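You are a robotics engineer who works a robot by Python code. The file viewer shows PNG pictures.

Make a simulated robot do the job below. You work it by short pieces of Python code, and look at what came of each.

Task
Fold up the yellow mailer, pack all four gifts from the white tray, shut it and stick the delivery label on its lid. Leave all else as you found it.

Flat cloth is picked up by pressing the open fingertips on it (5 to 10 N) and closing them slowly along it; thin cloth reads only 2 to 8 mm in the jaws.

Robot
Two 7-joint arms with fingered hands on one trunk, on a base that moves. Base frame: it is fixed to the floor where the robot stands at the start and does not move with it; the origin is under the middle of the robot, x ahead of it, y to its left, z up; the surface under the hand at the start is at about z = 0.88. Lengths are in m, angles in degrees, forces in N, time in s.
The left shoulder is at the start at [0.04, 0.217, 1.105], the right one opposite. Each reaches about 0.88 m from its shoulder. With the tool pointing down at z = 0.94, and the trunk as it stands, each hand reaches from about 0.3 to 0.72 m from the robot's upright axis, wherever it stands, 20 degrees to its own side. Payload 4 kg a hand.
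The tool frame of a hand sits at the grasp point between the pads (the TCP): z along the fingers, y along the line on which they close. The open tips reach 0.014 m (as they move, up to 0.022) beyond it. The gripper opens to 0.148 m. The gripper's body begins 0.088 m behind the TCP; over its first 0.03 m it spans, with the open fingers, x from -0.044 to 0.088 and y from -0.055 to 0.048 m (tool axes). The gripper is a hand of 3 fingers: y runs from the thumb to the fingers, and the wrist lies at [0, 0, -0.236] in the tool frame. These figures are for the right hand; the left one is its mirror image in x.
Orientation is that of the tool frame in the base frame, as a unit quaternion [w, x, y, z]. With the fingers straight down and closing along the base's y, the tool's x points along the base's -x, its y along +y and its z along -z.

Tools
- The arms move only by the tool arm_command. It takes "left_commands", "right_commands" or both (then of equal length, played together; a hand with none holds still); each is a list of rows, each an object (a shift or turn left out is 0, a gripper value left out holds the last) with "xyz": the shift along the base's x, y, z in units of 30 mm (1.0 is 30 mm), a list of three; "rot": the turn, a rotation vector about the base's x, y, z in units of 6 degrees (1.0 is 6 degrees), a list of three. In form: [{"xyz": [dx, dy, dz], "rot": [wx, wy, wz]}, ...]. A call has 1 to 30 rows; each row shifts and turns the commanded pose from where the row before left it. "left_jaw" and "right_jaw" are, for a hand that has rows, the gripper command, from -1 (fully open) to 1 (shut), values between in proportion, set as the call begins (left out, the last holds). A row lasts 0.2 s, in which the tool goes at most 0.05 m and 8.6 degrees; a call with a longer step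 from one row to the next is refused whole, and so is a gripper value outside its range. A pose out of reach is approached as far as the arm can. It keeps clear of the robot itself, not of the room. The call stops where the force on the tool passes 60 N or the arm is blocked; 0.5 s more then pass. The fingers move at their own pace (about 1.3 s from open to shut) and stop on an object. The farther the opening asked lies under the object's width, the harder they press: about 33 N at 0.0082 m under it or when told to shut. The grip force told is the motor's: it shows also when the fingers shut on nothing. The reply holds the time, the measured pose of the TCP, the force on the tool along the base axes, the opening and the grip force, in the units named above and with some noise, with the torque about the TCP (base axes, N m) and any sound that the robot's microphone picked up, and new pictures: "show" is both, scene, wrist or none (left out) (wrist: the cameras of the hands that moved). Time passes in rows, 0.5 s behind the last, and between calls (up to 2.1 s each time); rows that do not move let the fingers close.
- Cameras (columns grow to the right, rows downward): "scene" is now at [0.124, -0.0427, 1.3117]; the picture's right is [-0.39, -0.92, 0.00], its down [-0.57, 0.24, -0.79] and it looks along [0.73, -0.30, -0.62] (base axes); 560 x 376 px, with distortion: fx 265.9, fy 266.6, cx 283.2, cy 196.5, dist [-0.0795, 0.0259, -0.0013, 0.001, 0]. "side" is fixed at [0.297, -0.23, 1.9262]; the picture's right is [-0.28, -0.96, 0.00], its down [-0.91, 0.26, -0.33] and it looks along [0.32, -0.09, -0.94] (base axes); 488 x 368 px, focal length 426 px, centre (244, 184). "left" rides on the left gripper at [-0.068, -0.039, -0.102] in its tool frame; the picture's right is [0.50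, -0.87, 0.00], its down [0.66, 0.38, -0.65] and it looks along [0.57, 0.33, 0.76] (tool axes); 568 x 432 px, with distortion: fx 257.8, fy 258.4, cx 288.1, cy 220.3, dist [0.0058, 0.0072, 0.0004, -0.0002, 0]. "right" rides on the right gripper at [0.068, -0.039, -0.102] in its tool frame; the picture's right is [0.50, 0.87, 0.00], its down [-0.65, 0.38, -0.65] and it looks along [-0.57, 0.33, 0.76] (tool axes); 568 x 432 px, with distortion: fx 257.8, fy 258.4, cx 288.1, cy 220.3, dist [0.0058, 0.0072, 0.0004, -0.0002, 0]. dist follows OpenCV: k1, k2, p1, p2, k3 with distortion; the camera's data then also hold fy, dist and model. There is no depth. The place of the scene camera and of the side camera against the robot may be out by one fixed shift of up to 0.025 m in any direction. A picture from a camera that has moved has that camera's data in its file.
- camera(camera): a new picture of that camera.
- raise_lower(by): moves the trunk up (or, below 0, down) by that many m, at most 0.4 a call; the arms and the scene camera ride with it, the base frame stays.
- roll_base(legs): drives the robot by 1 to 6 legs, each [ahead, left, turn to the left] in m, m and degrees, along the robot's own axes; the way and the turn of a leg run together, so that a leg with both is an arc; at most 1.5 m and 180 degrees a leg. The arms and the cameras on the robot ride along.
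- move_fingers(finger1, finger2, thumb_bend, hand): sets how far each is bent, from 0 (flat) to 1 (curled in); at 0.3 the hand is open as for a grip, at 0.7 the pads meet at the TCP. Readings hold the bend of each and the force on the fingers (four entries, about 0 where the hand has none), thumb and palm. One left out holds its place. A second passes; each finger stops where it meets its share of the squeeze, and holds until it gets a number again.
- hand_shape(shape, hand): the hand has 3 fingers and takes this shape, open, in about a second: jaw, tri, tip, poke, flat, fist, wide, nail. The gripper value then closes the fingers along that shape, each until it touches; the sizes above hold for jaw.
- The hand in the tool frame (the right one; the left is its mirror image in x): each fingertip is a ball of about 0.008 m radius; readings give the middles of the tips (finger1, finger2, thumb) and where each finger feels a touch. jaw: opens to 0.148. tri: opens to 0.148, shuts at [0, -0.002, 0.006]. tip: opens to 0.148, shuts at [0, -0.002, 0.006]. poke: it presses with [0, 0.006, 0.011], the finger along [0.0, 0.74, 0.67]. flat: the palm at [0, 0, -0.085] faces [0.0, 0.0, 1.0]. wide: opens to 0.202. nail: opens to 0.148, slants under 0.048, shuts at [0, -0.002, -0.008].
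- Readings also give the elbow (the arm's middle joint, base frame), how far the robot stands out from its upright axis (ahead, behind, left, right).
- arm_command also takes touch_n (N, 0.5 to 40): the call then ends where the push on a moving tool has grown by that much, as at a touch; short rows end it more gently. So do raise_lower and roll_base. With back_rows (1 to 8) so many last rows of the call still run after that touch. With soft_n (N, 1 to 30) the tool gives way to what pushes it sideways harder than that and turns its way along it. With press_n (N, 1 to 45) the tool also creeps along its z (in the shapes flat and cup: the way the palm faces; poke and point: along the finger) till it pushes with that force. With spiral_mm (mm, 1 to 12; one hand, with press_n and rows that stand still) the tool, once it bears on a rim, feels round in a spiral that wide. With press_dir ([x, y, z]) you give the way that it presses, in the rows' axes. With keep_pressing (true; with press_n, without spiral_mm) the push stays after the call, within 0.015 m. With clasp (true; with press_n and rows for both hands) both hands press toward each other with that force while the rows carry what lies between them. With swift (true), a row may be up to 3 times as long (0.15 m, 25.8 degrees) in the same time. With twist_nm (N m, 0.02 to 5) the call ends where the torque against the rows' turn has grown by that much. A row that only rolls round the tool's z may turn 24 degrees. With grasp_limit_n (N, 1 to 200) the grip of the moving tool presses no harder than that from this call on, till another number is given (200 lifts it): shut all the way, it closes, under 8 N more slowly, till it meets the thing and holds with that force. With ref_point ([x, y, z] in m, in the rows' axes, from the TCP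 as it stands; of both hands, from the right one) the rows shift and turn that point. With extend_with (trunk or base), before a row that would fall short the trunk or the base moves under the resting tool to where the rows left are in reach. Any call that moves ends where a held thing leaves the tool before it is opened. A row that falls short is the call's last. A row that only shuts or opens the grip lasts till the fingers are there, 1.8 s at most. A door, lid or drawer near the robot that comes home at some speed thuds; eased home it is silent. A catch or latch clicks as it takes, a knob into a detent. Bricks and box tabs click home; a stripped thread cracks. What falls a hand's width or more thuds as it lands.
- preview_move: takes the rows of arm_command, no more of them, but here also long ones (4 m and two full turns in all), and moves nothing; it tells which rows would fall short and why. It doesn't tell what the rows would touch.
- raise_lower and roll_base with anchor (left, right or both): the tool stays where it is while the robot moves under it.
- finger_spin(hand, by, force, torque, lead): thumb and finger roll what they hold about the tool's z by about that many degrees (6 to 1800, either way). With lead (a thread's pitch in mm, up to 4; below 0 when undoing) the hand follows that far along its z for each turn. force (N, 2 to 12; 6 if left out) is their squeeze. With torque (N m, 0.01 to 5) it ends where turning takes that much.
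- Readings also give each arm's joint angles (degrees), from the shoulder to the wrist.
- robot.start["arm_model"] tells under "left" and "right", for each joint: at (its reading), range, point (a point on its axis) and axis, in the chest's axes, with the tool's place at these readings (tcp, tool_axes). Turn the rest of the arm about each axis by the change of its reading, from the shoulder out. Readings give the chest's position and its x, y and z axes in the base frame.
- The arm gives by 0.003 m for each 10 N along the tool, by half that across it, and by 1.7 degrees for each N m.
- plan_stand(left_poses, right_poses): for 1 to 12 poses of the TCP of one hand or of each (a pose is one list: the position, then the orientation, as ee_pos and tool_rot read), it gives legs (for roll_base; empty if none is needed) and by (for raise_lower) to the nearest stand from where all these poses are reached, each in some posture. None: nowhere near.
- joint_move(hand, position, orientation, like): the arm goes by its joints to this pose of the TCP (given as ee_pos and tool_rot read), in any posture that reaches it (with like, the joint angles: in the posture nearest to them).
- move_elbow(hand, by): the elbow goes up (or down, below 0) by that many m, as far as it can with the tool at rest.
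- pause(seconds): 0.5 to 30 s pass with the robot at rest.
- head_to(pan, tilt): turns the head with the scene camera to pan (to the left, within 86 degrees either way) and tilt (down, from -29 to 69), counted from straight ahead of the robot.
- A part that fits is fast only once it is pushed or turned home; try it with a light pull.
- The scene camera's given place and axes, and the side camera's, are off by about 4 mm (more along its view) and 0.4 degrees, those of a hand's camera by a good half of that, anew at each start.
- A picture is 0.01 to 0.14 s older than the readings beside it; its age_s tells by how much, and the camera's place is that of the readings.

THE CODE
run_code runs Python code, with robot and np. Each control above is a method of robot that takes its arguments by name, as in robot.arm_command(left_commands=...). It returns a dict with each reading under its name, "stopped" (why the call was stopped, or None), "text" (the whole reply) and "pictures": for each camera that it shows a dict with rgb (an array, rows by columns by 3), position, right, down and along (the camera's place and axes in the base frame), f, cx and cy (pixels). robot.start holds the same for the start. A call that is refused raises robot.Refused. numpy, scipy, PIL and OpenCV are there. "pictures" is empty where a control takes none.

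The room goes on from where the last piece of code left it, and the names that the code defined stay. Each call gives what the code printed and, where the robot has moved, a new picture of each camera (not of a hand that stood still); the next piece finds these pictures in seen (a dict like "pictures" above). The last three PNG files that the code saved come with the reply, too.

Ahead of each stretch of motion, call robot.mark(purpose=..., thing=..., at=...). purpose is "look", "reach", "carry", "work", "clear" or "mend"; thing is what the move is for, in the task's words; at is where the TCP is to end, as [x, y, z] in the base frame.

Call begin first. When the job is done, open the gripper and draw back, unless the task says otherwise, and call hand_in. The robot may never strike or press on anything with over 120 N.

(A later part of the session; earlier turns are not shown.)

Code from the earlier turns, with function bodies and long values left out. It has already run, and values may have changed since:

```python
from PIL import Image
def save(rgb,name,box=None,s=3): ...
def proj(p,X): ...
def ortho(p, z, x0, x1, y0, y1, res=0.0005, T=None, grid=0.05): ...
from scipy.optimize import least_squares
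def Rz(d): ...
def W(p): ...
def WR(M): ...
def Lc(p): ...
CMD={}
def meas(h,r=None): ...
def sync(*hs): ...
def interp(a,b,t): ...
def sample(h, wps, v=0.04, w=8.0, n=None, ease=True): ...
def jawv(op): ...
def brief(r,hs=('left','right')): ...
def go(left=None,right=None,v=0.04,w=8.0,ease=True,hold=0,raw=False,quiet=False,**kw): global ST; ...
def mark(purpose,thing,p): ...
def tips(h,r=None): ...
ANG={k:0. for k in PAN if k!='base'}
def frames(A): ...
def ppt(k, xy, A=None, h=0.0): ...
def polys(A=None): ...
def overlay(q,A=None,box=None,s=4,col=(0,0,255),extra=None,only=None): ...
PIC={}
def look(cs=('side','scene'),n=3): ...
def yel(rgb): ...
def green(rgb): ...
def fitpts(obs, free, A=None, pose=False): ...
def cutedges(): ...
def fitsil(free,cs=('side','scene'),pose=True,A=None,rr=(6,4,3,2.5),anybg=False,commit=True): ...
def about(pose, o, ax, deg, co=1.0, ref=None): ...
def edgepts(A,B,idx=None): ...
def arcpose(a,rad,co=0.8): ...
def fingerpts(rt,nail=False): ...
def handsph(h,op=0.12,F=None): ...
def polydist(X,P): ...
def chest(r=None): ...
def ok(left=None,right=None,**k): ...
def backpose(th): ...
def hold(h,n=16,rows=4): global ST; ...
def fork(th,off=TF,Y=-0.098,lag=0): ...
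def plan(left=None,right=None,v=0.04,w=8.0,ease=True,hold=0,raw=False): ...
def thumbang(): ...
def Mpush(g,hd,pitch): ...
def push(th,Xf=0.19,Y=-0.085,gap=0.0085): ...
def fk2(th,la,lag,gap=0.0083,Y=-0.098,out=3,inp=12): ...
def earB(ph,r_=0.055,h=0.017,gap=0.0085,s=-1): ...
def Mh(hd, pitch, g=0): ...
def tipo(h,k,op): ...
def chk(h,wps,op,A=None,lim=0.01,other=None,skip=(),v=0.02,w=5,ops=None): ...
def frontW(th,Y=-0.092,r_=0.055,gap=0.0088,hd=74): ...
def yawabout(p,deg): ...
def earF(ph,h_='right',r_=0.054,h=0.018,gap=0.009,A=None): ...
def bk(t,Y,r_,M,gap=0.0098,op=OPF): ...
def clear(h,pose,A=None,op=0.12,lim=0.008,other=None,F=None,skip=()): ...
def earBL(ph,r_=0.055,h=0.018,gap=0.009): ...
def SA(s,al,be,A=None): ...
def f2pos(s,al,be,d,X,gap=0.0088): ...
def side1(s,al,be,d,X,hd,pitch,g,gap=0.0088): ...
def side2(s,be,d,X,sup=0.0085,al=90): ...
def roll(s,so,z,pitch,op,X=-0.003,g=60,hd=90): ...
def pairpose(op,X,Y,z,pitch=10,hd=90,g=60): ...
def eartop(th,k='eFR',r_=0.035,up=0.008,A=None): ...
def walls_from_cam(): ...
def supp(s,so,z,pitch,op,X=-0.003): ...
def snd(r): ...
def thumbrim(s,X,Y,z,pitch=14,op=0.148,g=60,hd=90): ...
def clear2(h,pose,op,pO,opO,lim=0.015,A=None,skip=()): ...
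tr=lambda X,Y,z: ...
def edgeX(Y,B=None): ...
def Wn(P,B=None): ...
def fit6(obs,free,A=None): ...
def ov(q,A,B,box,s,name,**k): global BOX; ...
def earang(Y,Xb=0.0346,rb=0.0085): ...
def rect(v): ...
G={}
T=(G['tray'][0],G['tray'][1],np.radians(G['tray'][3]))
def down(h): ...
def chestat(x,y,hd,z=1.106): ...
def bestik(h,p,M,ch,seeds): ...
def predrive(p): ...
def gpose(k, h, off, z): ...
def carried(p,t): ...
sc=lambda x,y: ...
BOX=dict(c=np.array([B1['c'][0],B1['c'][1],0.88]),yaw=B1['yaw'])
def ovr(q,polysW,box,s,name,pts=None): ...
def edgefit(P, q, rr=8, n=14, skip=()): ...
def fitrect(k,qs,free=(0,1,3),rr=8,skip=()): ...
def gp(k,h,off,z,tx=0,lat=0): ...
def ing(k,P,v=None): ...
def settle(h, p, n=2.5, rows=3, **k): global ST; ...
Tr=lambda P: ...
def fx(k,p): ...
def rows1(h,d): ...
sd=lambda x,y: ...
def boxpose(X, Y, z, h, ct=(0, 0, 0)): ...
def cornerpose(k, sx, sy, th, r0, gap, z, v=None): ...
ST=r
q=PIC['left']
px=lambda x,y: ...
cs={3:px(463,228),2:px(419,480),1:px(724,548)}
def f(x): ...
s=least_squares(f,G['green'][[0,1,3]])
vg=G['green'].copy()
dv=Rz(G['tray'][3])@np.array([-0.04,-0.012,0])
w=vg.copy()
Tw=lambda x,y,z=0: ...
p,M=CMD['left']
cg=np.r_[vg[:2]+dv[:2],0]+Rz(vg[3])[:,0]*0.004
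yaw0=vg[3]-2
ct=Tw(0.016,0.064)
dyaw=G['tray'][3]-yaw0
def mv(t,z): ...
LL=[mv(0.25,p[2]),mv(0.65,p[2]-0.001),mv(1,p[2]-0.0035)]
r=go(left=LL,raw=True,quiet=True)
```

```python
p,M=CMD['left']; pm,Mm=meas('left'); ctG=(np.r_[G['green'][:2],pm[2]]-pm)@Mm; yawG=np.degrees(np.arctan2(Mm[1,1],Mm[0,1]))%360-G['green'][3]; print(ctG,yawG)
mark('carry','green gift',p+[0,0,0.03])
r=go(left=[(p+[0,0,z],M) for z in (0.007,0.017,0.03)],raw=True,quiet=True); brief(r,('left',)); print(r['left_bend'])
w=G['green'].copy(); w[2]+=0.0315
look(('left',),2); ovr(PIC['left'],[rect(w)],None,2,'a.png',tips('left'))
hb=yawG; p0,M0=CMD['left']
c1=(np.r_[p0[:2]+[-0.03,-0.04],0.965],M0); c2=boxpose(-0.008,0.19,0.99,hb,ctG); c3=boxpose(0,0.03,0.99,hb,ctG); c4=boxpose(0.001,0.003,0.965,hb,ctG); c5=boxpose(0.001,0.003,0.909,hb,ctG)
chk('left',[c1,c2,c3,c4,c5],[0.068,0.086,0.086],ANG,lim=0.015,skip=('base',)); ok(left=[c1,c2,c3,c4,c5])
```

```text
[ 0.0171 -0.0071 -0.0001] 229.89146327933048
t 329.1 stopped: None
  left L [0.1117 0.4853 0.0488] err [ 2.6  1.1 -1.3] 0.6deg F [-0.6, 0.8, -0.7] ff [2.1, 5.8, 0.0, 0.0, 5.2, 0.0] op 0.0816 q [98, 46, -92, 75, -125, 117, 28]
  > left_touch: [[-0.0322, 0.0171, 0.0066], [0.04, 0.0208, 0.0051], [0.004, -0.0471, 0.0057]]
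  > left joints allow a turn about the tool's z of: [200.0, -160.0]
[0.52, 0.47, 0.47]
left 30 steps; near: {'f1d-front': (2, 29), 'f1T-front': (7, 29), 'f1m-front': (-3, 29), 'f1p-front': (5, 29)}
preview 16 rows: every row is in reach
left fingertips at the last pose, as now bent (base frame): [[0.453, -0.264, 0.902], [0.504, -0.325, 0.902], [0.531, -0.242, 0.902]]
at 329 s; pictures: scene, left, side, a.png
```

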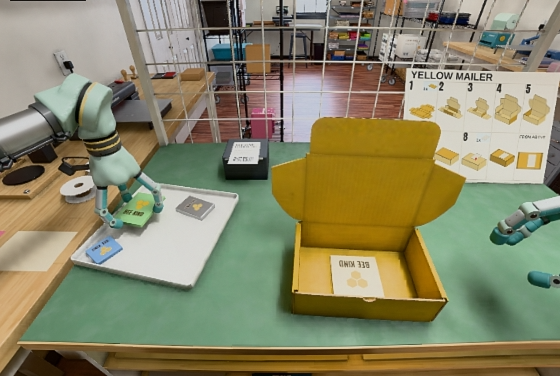

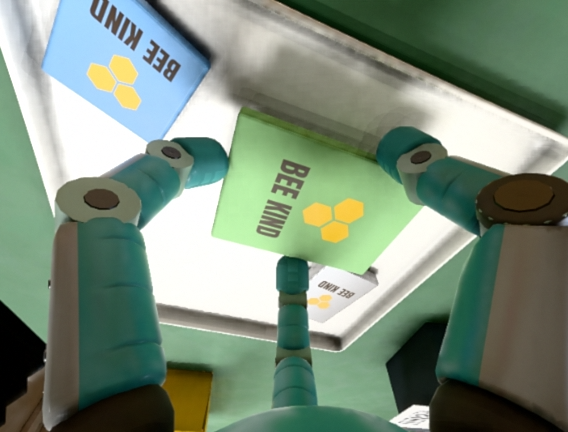

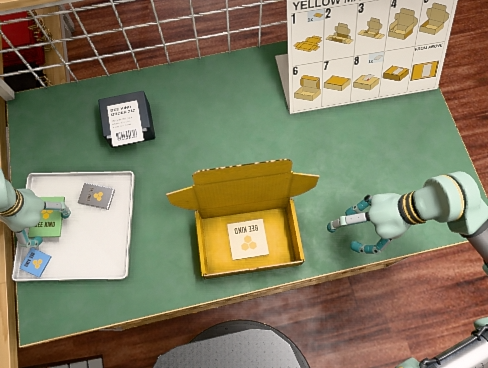

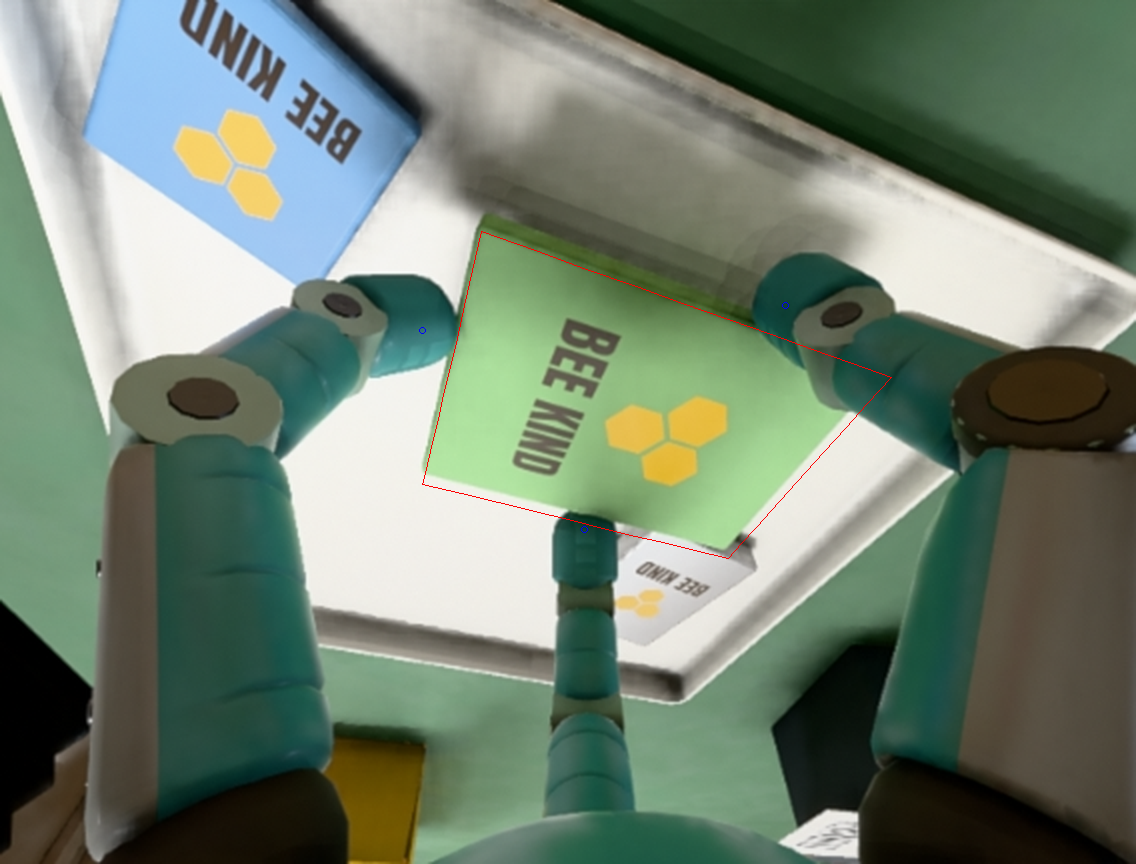

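```python
for hb,X in ((230,0.009),(230,0.013),(240,0.009),(245,0.007),(255,0.004)):
    c=boxpose(X,0.003,0.905,hb,ctG); a=np.radians(hb-230); print(hb,X,'extent',round(X+0.0507*np.cos(a)+0.038*np.sin(a),4),clear('left',c,ANG,[0.068,0.086,0.086],0.015,skip=('base',)),clear('left',c,ANG,0.093,0.015,skip=('base',)))
```

```text
230 0.009 extent 0.0597 {'f1p-front': 9, 'f1m-front': 4, 'f1d-front': 10, 'f1d-table': 15, 'f1T-table': 12, 'f2T-table': 12, 'thT-table': 12} {'f1p-front': 6, 'f1m-front': 0, 'f1d-front': 1, 'f1T-front': 3, 'f1T-table': 12, 'f2T-table': 12, 'thT-table': 12}
230 0.013 extent 0.0637 {'f1p-front': 13, 'f1m-front': 8, 'f1d-front': 14, 'f1d-table': 15, 'f1T-table': 12, 'f2T-table': 12, 'thT-table': 12} {'f1p-front': 10, 'f1m-front': 4, 'f1d-front': 5, 'f1T-front': 7, 'f1T-table': 12, 'f2T-table': 12, 'thT-table': 12}
240 0.009 extent 0.0655 {'f1p-front': 8, 'f1m-front': 3, 'f1d-front': 9, 'f1T-front': 14, 'f1d-table': 15, 'f1T-table': 12, 'f2T-table': 12, 'thT-table': 12} {'f1p-front': 5, 'f1m-front': -1, 'f1d-front': 0, 'f1T-front': 2, 'f1T-table': 12, 'f2T-table': 12, 'thT-table': 12}
245 0.007 extent 0.0658 {'f1p-front': 6, 'f1m-front': 1, 'f1d-front': 7, 'f1T-front': 12, 'f1d-table': 15, 'f1T-table': 12, 'f2T-table': 12, 'thT-table': 12} {'f1p-front': 4, 'f1m-front': -3, 'f1d-front': -2, 'f1T-front': 0, 'f1T-table': 12, 'f2T-table': 12, 'thT-table': 12}
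255 0.004 extent 0.066 {'f1p-front': 5, 'f1m-front': 0, 'f1d-front': 6, 'f1T-front': 10, 'f1d-table': 15, 'f1T-table': 12, 'f2T-table': 12, 'thT-table': 12} {'f1p-front': 3, 'f1m-front': -5, 'f1d-front': -3, 'f1T-front': -2, 'f1T-table': 12, 'f2T-table': 12, 'thT-table': 12}
at 329 s; pictures: none, as the robot has not moved
```

```python
hb=230; X=0.013
def carry_in(name,hb,ct,X,Y,zt,op,first):
    global ST
    p0,M0=CMD['left']; Mb=boxpose(0,0,0,hb)[1]; mid=lambda t:interp((p0,M0),(p0,Mb),t)[1]
    c1=(first,mid(0.15)); c2=(boxpose(-0.005,0.19,0.99,hb,ct)[0],mid(0.8)); c3=boxpose(X-0.004,Y+0.03,0.99,hb,ct); c4=boxpose(X,Y,0.968,hb,ct)
    c5=boxpose(X,Y,zt+0.026,hb,ct); c6=boxpose(X,Y,zt+0.012,hb,ct); c7=boxpose(X,Y,zt+0.005,hb,ct); c8=boxpose(X,Y,zt-0.003,hb,ct)
    chk('left',[c1,c2,c3,c4,c7],op,ANG,lim=0.01,skip=('base',))
    LL=sample('left',[c1,c2,c3,c4,c5],v=0.032)+[c6,c7]; ok(left=LL,raw=True)
    return LL,c8
def do_carry(name,LL,c8):
    mark('carry',name+' gift into the yellow mailer',c8[0]+[0,0,0.003])
    r=go(left=LL,raw=True,quiet=True); brief(r,('left',))
    if not r['stopped']:
        r=go(left=[c8],v=0.004,ease=False,touch_n=3,quiet=True); print(r['stopped'],meas('left')[0],Lc(tips('left')).round(4))
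    return r
p0=CMD['left'][0]
LL,c8=carry_in('green',hb,ctG,X,0.003,0.9035,[0.068,0.086,0.086],np.r_[p0[:2]+[-0.03,-0.04],0.965])
r=do_carry('green',LL,c8)
look(('left',),1); overlay(PIC['left'],None,None,2,only=['base','front','back','innL','innR']).save('a.png')
```

```text
left 30 steps; near: {'f1m-front': (8, 29)}
preview 21 rows: every row is in reach
left fingertips at the last pose, as now bent (base frame): [[0.465, -0.265, 0.901], [0.516, -0.326, 0.901], [0.543, -0.243, 0.902]]
t 334.4 stopped: None
  left L [-0.0039  0.0084  0.0269] err [ 0.8 -0.3 -1.6] 0.4deg F [0.2, -1.0, -0.9] ff [1.2, 6.1, 0.0, 0.1, 5.6, 0.0] op 0.0816 q [89, -4, -82, 90, -134, 122, 96]
  > left_touch: [[-0.0316, 0.0182, 0.007], [0.0402, 0.0206, 0.0062], [0.0042, -0.047, 0.0059]]
  > left joints allow a turn about the tool's z of: [280.0, -90.0]
t 335.5 stopped: stopped in row 2 (left hand): the force on the tool changed by as much as was asked; the commanded pose now lies on the row's line, as far along as the tool got
  left L [-0.0022  0.0087  0.0266] err [ 2.5 -0.2  6.1] 0.3deg F [0.9, -0.7, -0.2] ff [1.4, 6.4, 0.0, 0.1, 5.9, 0.0] op 0.0815 q [88, -4, -82, 90, -134, 122, 96]
  right L [-0.0316 -0.2098  0.1377] err [ 0.9 -0.9 -1.5] 0.2deg F [0.4, -0.7, 0.0] ff [0.0, 0.0, 0.0, 0.0, 0.0, 0.0] op 0.0633 q [84, 82, -62, 113, -89, 104, 42]
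  > left_touch: [[-0.0309, 0.0169, 0.0062], [0.0401, 0.0212, 0.0062], [0.0039, -0.0472, 0.0061]]
  > left joints allow a turn about the tool's z of: [280.0, -90.0]
  > stopped in row 2 (left hand): the force on the tool changed by as much as was asked; the commanded pose now lies on the row's line, as far along as the tool got
stopped in row 2 (left hand): the force on the tool changed by as much as was asked; the commanded pose now lies on the row's line, as far along as the tool got [ 0.5061 -0.2779  0.9066] [[-0.0439  0.0148  0.0206]
 [ 0.0141 -0.0373  0.0212]
 [ 0.0302  0.0477  0.0208]]
at 335 s; pictures: scene, left, side, a.png
```

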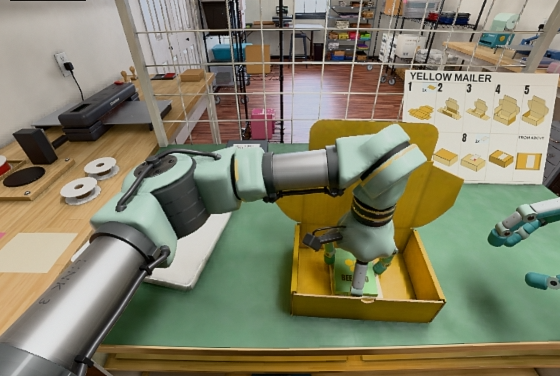

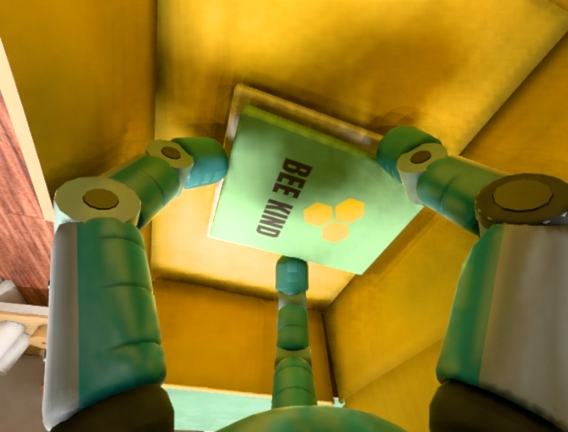

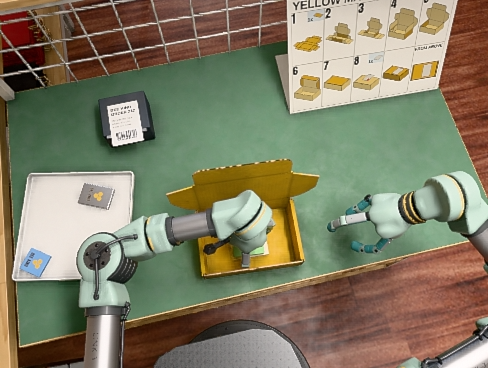

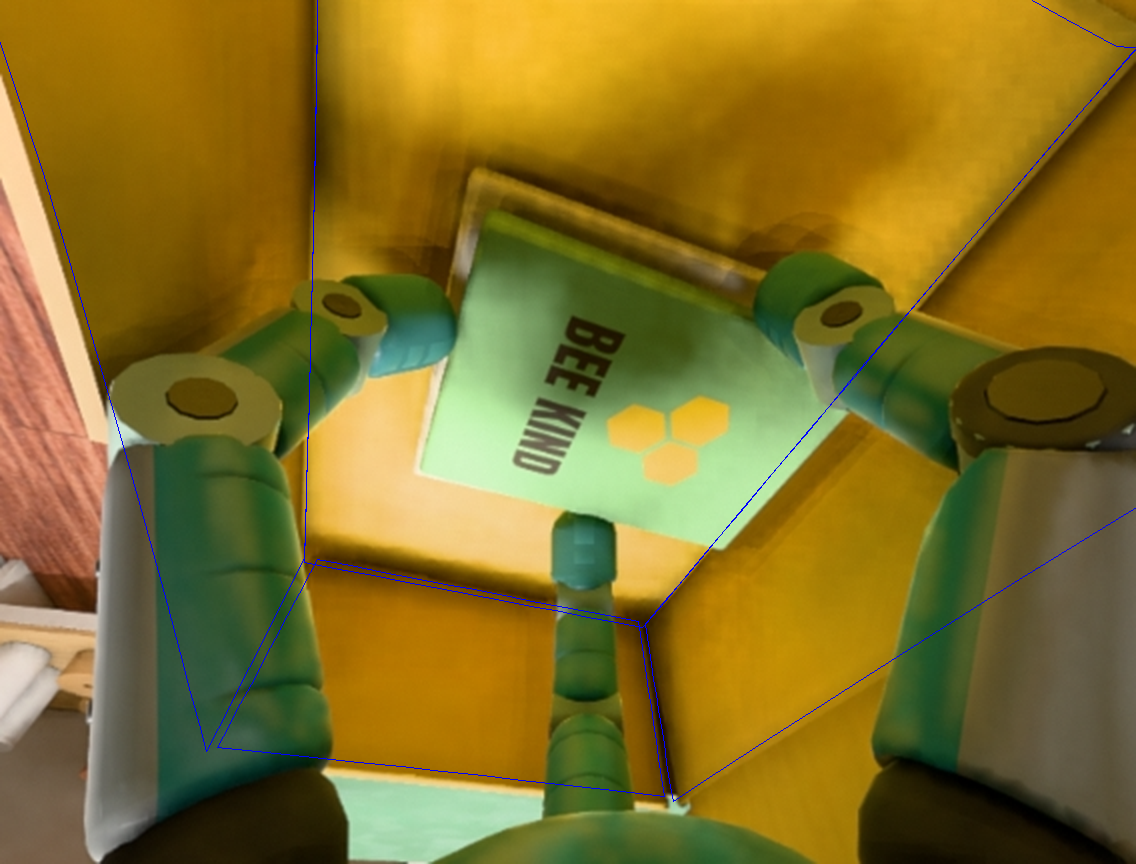

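```python
def leave_to(name,gh,op,zend,shift=(0,0,0)):
    p0,M0=CMD['left']; sh=WR(np.eye(3))@np.array(shift,float); mid=lambda t:interp((p0,M0),gh,t)[1]
    u0=(p0+sh*0.6+[0,0,0.001],M0); u1=(p0+sh+[0,0,0.005],M0); u2=(np.r_[(p0+sh)[:2],0.975],M0); u3=(W((-0.005,0.06,0.108)),mid(0.1)); u4=(W((-0.005,0.19,0.11)),mid(0.5)); u5=(gh[0]+[-0.02,-0.025,0.025],gh[1])
    chk('left',[u1,u2,u3,u4,u5,gh],op,ANG,lim=0.01,skip=('base',))
    c=CMD['left']; CMD['left']=u1; LL=[u0,u1]+sample('left',[u2,u3,u4,u5,gh],v=0.04); CMD['left']=c
    ok(left=LL,raw=True); mark('reach',name+' gift in the white tray',np.r_[gh[0][:2],zend])
    r=go(left=LL,raw=True,left_jaw=jawv(op),hold=1,quiet=True); brief(r,('left',)); return r
G['gray'][:2]+=[0.0005,0.0015]
hY=180+G['gray'][3]; gh=gp('gray',hY,0.013,0.935)
r=leave_to('grey',gh,0.092,0.899,shift=(0.004,0,0))
look(('left','side','scene'),4)
v=fitrect('gray',[PIC['left']],rr=7)
ovr(PIC['left'],[rect(v)],None,2,'a.png',tips('left')); save(PIC['scene']['rgb'],'b.png',(260,190,480,335),4.5)
```

```text
left 26 steps; near: {}
preview 16 rows: every row is in reach
left fingertips at the last pose, as now bent (base frame): [[0.708, 0.101, 0.928], [0.67, 0.032, 0.929], [0.757, 0.036, 0.928]]
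t 339.2 stopped: None
  left L [0.1557 0.3712 0.0541] err [-1.2  1.9 -0.9] 0.3deg F [0.2, -0.1, -0.7] ff [0.0, 0.0, 0.0, 0.0, 0.0, 0.0] op 0.0921 q [101, 31, -99, 68, -116, 110, -22]
  > left joints allow a turn about the tool's z of: [150.0, -210.0]
gray [  0.7239   0.0533   0.8958 -27.7296   0.0521   0.0776] d [-0.   0.9  0.  -0.9  0.   0. ] [[14, 14, 14, 14]] med 0.34
at 339 s; pictures: scene, left, side, a.png, b.png
```

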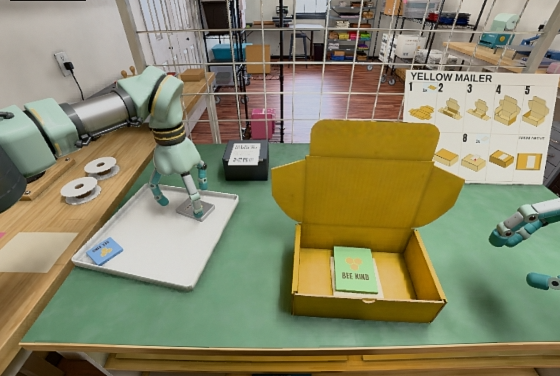

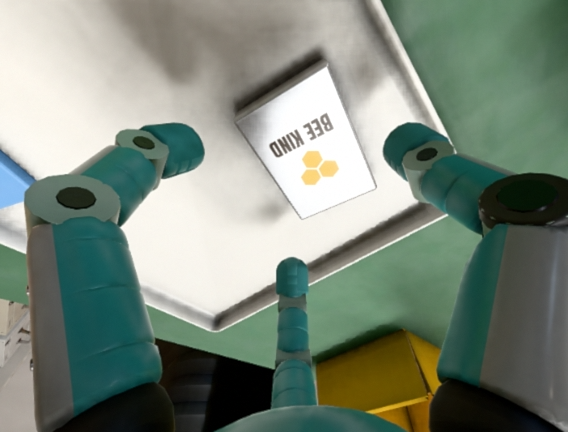

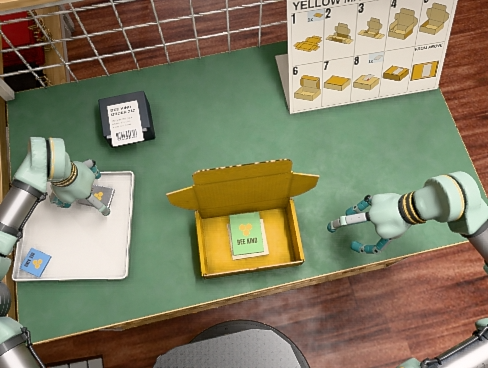

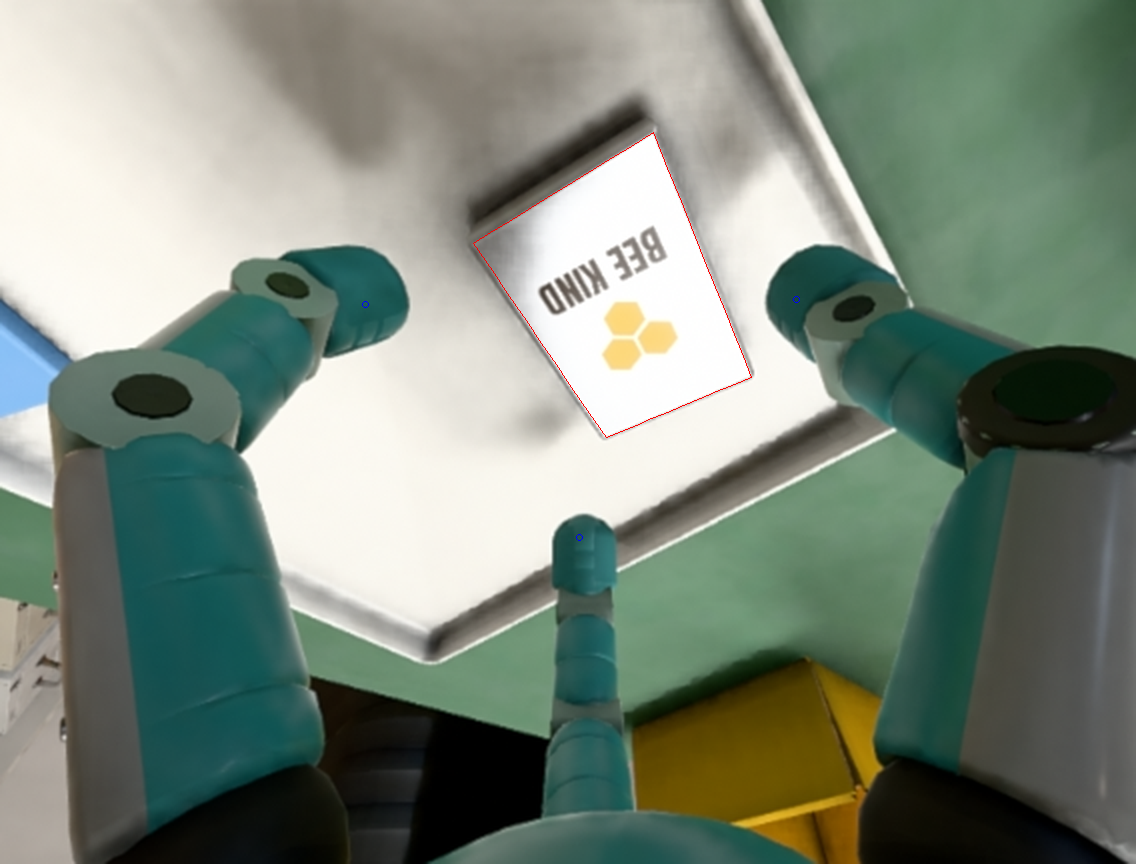

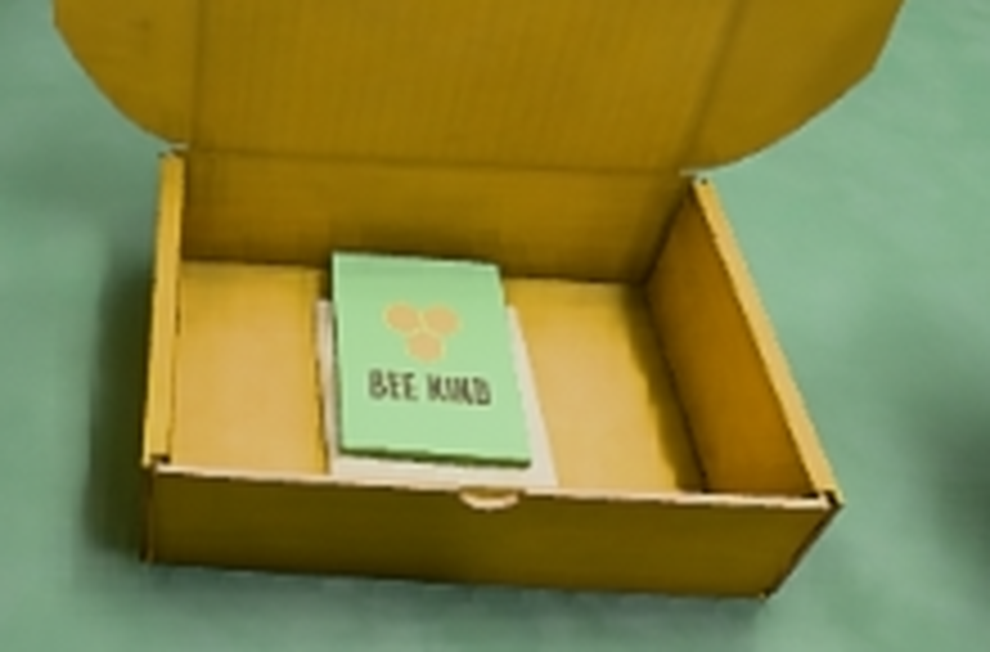

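```python
G['gray']=v; hY=180+v[3]
a=gp('gray',hY,0.0135,0.915); b=gp('gray',hY,0.0135,0.905); c=gp('gray',hY,0.0135,0.9005)
r=go(left=[a,b,c],raw=True,quiet=True); print(meas('left')[0],r.get('left_touch'),ing('gray',tips('left')))
r=go(left=[c]*4,raw=True,left_jaw=jawv(0.064),grasp_limit_n=7,quiet=True); brief(r,('left',))
print(meas('left')[0],ing('gray',tips('left')),r['left_bend'],r['left_fingertips'])
look(('left',),2); ovr(PIC['left'],[rect(G['gray'])],None,2,'a.png',tips('left'))
```

```text
[0.7111 0.0602 0.9001] None [[-0.0422  0.047   0.8954]
 [-0.0417 -0.0469  0.8941]
 [ 0.0399  0.0007  0.8935]]
t 341.4 stopped: None
  left L [0.1557 0.3713 0.0206] err [-0.8  0.7  0.1] 0.3deg F [0.5, 0.1, 0.3] ff [4.2, 4.2, 0.0, 0.1, 8.2, 0.0] op 0.0687 q [97, 31, -98, 69, -116, 106, -20]
  > left_mean force: [-0.06, 0.02, 0.04]
  > left_touch: [[-0.0323, 0.0145, 0.0052], [0.0336, 0.0148, 0.0051], [0.0003, -0.0398, 0.0062]]
  > right_mean force: [-0.14, 0.04, -0.14]
  > left joints allow a turn about the tool's z of: [150.0, -210.0]
[0.7111 0.0603 0.9006] [[-0.0361  0.034   0.8961]
 [-0.0353 -0.0326  0.8955]
 [ 0.0303  0.0006  0.895 ]] [0.53, 0.53, 0.5] [[-0.0338, 0.0214, 0.0045], [0.0328, 0.0208, 0.0052], [-0.0001, -0.0449, 0.0056]]
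at 341 s; pictures: scene, left, side, a.png
```

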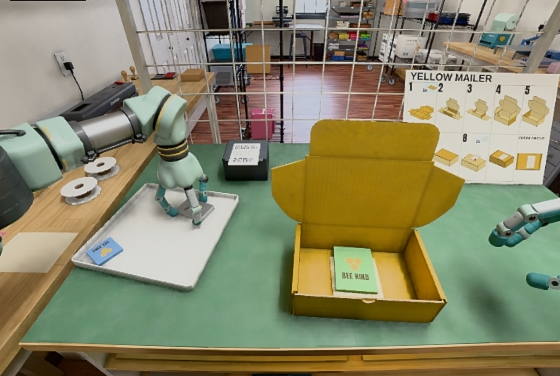

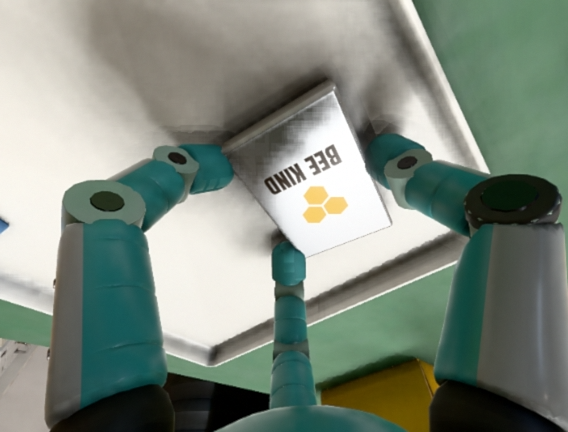

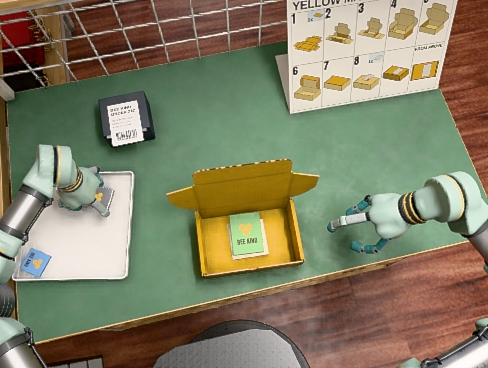

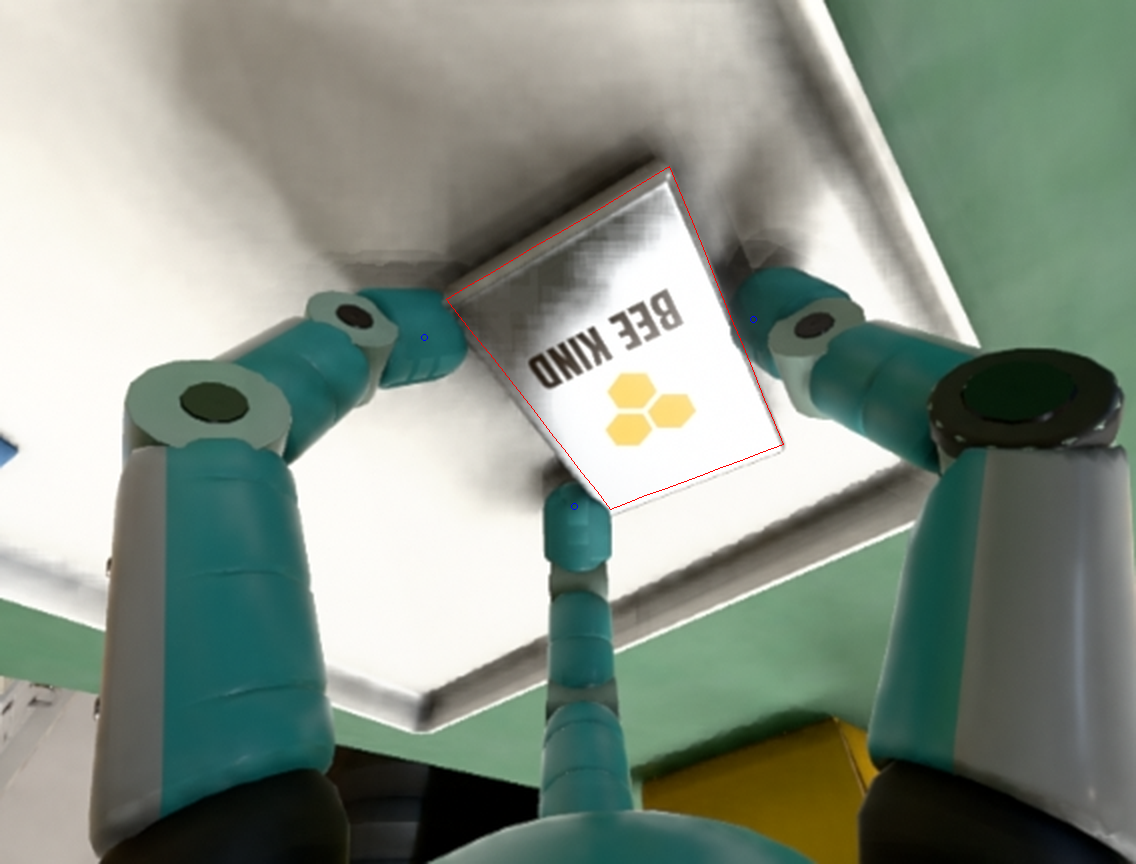

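```python
look(('side','scene'),2); fitsil(['lid','dustR','dustL'],rr=(3,2.5,2)); print(BOX)
p0,M0=CMD['left']; ctY=(0,-0.012,0)
LL,c8=carry_in('grey',180,ctY,0.012,0.003,0.9135,0.07,np.r_[p0[:2]+[-0.015,-0.012],0.95])
LL=[(p0+[0,0,0.006],M0)]+LL
r=do_carry('grey',LL,c8)
look(('left',),1); overlay(PIC['left'],None,None,2,only=['base','front','back','innL','innR']).save('a.png')
```

```text
{'lid': '-3.3±0.1', 'dustR': '4.7±0.7', 'dustL': '-0.8±0.9', 'dx': '-1.9±0.2', 'dy': '0.2±0.2', 'dyaw': '-0.0±0.1'} [('side', 266), ('scene', 172)] rms 0.66
{'c': array([ 0.5053, -0.2866,  0.88  ]), 'yaw': np.float64(-7.691618263241088)}
left 27 steps; near: {'f1d-tray': (7, 0), 'f1T-tray': (3, 0), 'f2d-tray': (7, 0), 'f2T-tray': (3, 0), 'thd-tray': (7, 0), 'thT-tray': (3, 0)}
preview 20 rows: every row is in reach
left fingertips at the last pose, as now bent (base frame): [[0.488, -0.247, 0.912], [0.48, -0.312, 0.912], [0.549, -0.288, 0.911]]
t 346.0 stopped: None
  left L [0.     0.0038 0.0373] err [ 0.1  0.8 -1.2] 0.2deg F [0.8, -0.6, -0.5] ff [4.7, 4.7, 0.0, 0.0, 9.4, 0.1] op 0.0695 q [94, -4, -87, 88, -123, 114, 51]
  > left_touch: [[-0.0328, 0.0137, 0.0047], [0.033, 0.0141, 0.0055], [-0.0005, -0.0406, 0.0059]]
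  > left joints allow a turn about the tool's z of: [230.0, -140.0]
t 347.1 stopped: stopped in row 2 (left hand): the force on the tool changed by as much as was asked; the commanded pose now lies on the row's line, as far along as the tool got
  left L [-0.0005  0.0038  0.0347] err [-0.4  0.8  4.2] 0.2deg F [-0.1, -0.3, 0.5] ff [4.9, 4.9, 0.0, 0.0, 10.0, 0.1] op 0.0699 q [94, -4, -87, 88, -123, 113, 51]
  right L [-0.0295 -0.2097  0.1376] err [ 1.1 -0.9 -1.6] 0.3deg F [0.4, -0.7, 0.3] ff [0.0, 0.0, 0.0, 0.0, 0.0, 0.1] op 0.0633 q [84, 82, -62, 113, -89, 104, 42]
  > left_touch: [[-0.0337, 0.0136, 0.0054], [0.0328, 0.014, 0.0049], [-0.0001, -0.041, 0.0061]]
  > left joints allow a turn about the tool's z of: [230.0, -140.0]
  > stopped in row 2 (left hand): the force on the tool changed by as much as was asked; the commanded pose now lies on the row's line, as far along as the tool got
stopped in row 2 (left hand): the force on the tool changed by as much as was asked; the commanded pose now lies on the row's line, as far along as the tool got [ 0.5053 -0.2828  0.9147] [[-0.0209  0.0361  0.0288]
 [-0.0207 -0.0286  0.0298]
 [ 0.0457  0.0043  0.0283]]
at 347 s; pictures: scene, left, side, a.png
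```

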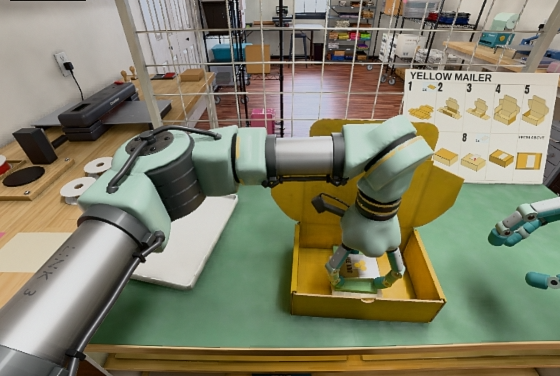

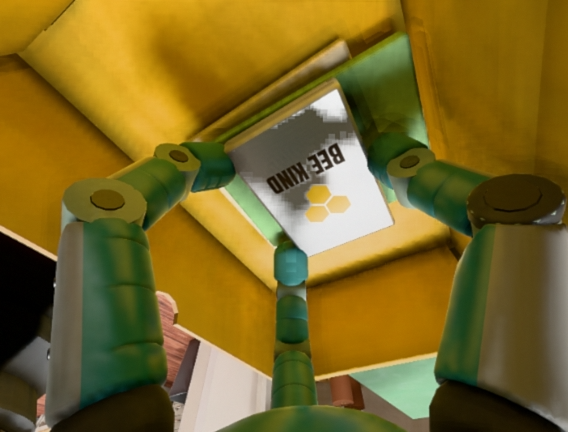

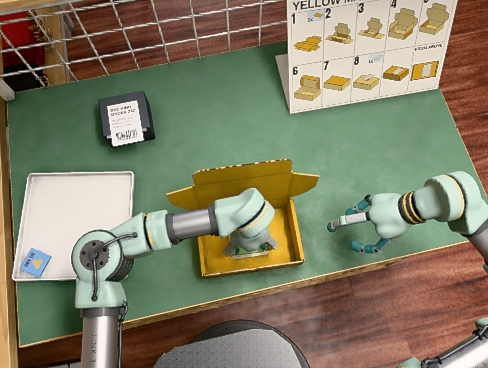

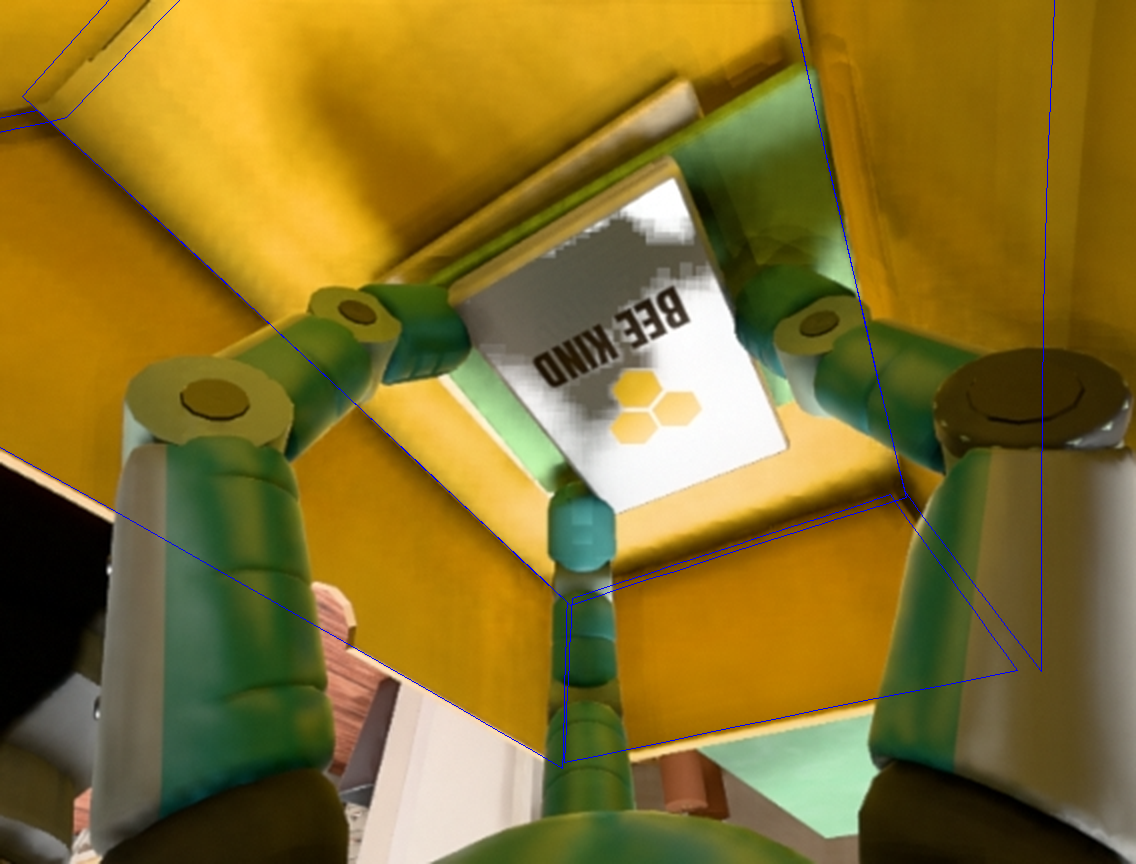

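```python
G['blue'][:2]+=[0.0005,0.0015]; G['blue'][4:6]=0.054
hU=225+G['blue'][3]; gh=gp('blue',hU,-0.0058,0.935); print(hU,Tr([gh[0]+gh[1]@tipo('left',k,0.076) for k in ('f1','f2','th')]))
r=leave_to('blue',gh,0.088,0.899)
look(('left','side','scene'),4)
v=fitrect('blue',[PIC['left']],rr=7); v2=fitrect('blue',[PIC['left']],rr=7,free=(0,1,3,4,5))
ovr(PIC['left'],[rect(v2)],None,2,'a.png',tips('left')); save(PIC['scene']['rgb'],'b.png',(260,190,480,335),4.5)
ims=[ortho(PIC['left'],z,-0.15,-0.04,0.04,0.15,0.0002,T,grid=0.01) for z in (0.897,0.8912)]
im=Image.new('RGB',(sum(i.width for i in ims),ims[0].height)); x=0
for i in ims: im.paste(i,(x,0)); x+=i.width
im.save('c.png')
```

```text
186.59422596112745 [[-0.122  0.121  0.929]
 [-0.093  0.046  0.929]
 [-0.043  0.109  0.929]]
left 30 steps; near: {}
preview 18 rows: every row is in reach
left fingertips at the last pose, as now bent (base frame): [[0.582, 0.253, 0.93], [0.589, 0.187, 0.93], [0.651, 0.228, 0.929]]
t 351.8 stopped: None
  left L [0.0323 0.5179 0.0546] err [ 0.7  0.5 -0.4] 0.3deg F [-1.0, 0.0, -1.4] ff [0.0, 0.0, 0.0, 0.0, 0.0, 0.1] op 0.089 q [103, 60, -97, 94, -121, 115, 5]
  > left joints allow a turn about the tool's z of: [180.0, -190.0]
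blue [  0.601    0.2202   0.8912 -38.9521   0.054    0.054 ] d [ 0.8 -0.9  0.  -0.5  0.   0. ] [[14, 14, 14, 14]] med 0.18
blue [  0.6011   0.2203   0.8912 -38.9145   0.0541   0.0535] d [ 0.9 -0.8  0.  -0.5  0.1 -0.5] [[14, 14, 14, 14]] med 0.12
at 352 s; pictures: scene, left, side, a.png, b.png, c.png
```

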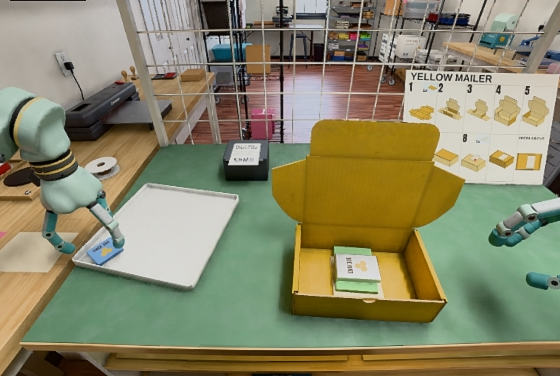

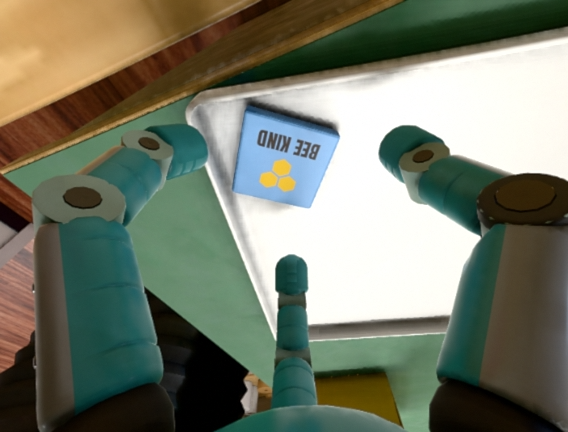

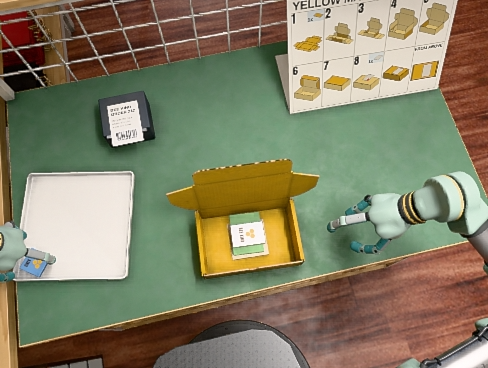

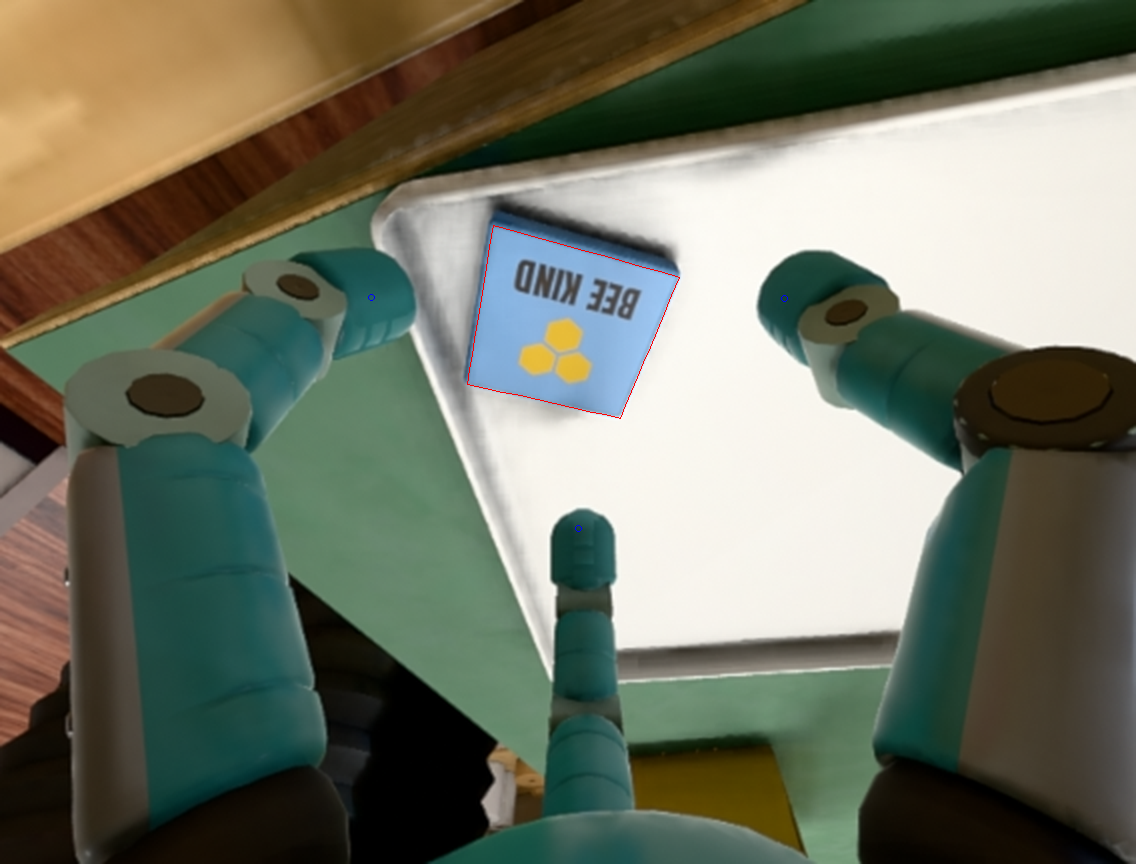

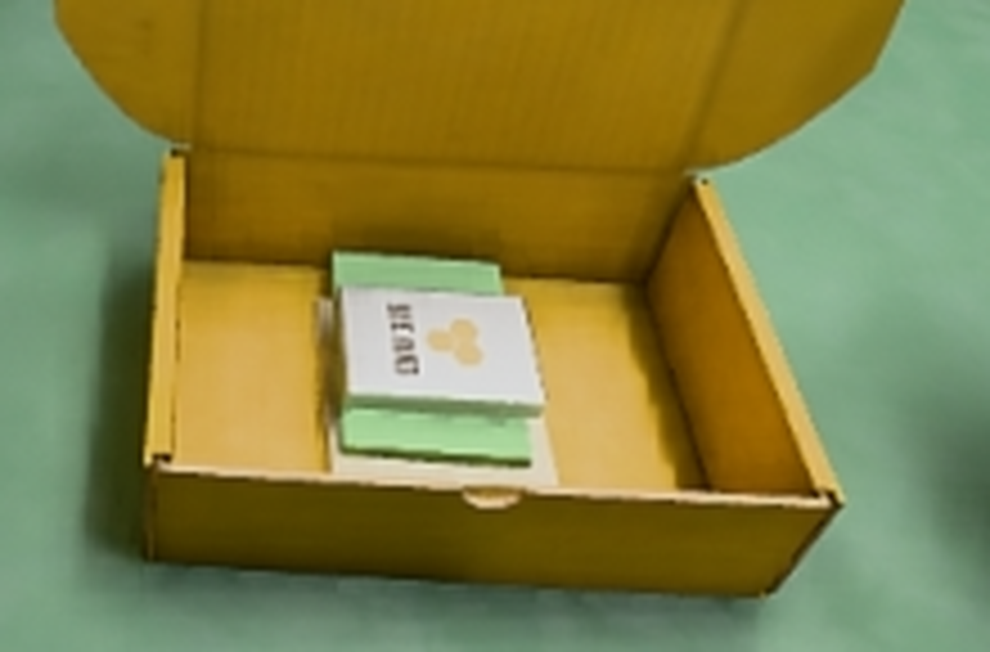

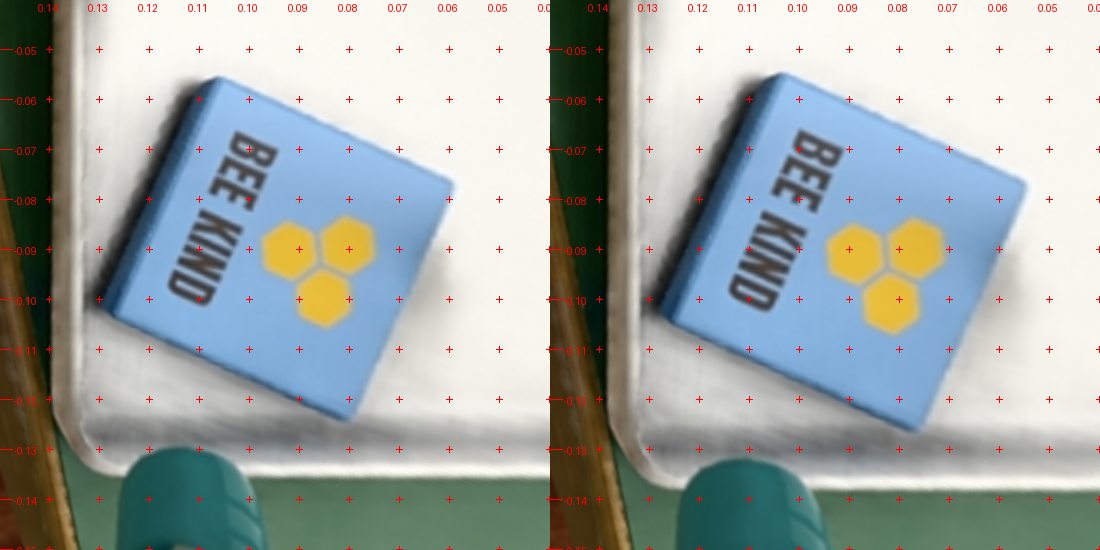

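```python
G['blue']=v2.copy(); G['blue'][:2]+=Rz(v2[3])[:2,1]*0.0004; G['blue'][5]=0.0543; hU=225+G['blue'][3]
gq=gp('blue',hU,-0.0058,0.913); print(Tr([gq[0]+gq[1]@tipo('left',k,0.071) for k in ('f1','f2','th')]))
r=go(left=[gq],v=0.012,ease=False,left_jaw=jawv(0.071),grasp_limit_n=6,quiet=True)
look(('left',),4); w=fitrect('blue',[PIC['left']],rr=5); pm,Mm=meas('left'); print(((rect(w)-pm)@Mm).round(4),r['left_fingertips'],(pm-gq[0]).round(4),Tr(tips('left')))
ovr(PIC['left'],[rect(w)],(100,60,480,330),3,'a.png',tips('left'))
```

```text
[[-0.118  0.119  0.907]
 [-0.091  0.049  0.907]
 [-0.044  0.107  0.907]]
blue [  0.6003   0.2221   0.8912 -39.24     0.0541   0.0543] d [-1.   1.5  0.  -0.3  0.   0. ] [[14, 14, 14, 14]] med 0.21
[[-0.0007 -0.0319  0.023 ]
 [ 0.0375  0.0067  0.0229]
 [-0.0009  0.0448  0.0229]
 [-0.0391  0.0062  0.023 ]] [[-0.0356, 0.02, 0.0046], [0.035, 0.02, 0.005], [0.0006, -0.042, 0.0053]] [-0.0003  0.0008  0.0011] [[-0.116  0.119  0.91 ]
 [-0.091  0.053  0.909]
 [-0.046  0.107  0.909]]
at 353 s; pictures: scene, left, side, a.png
```

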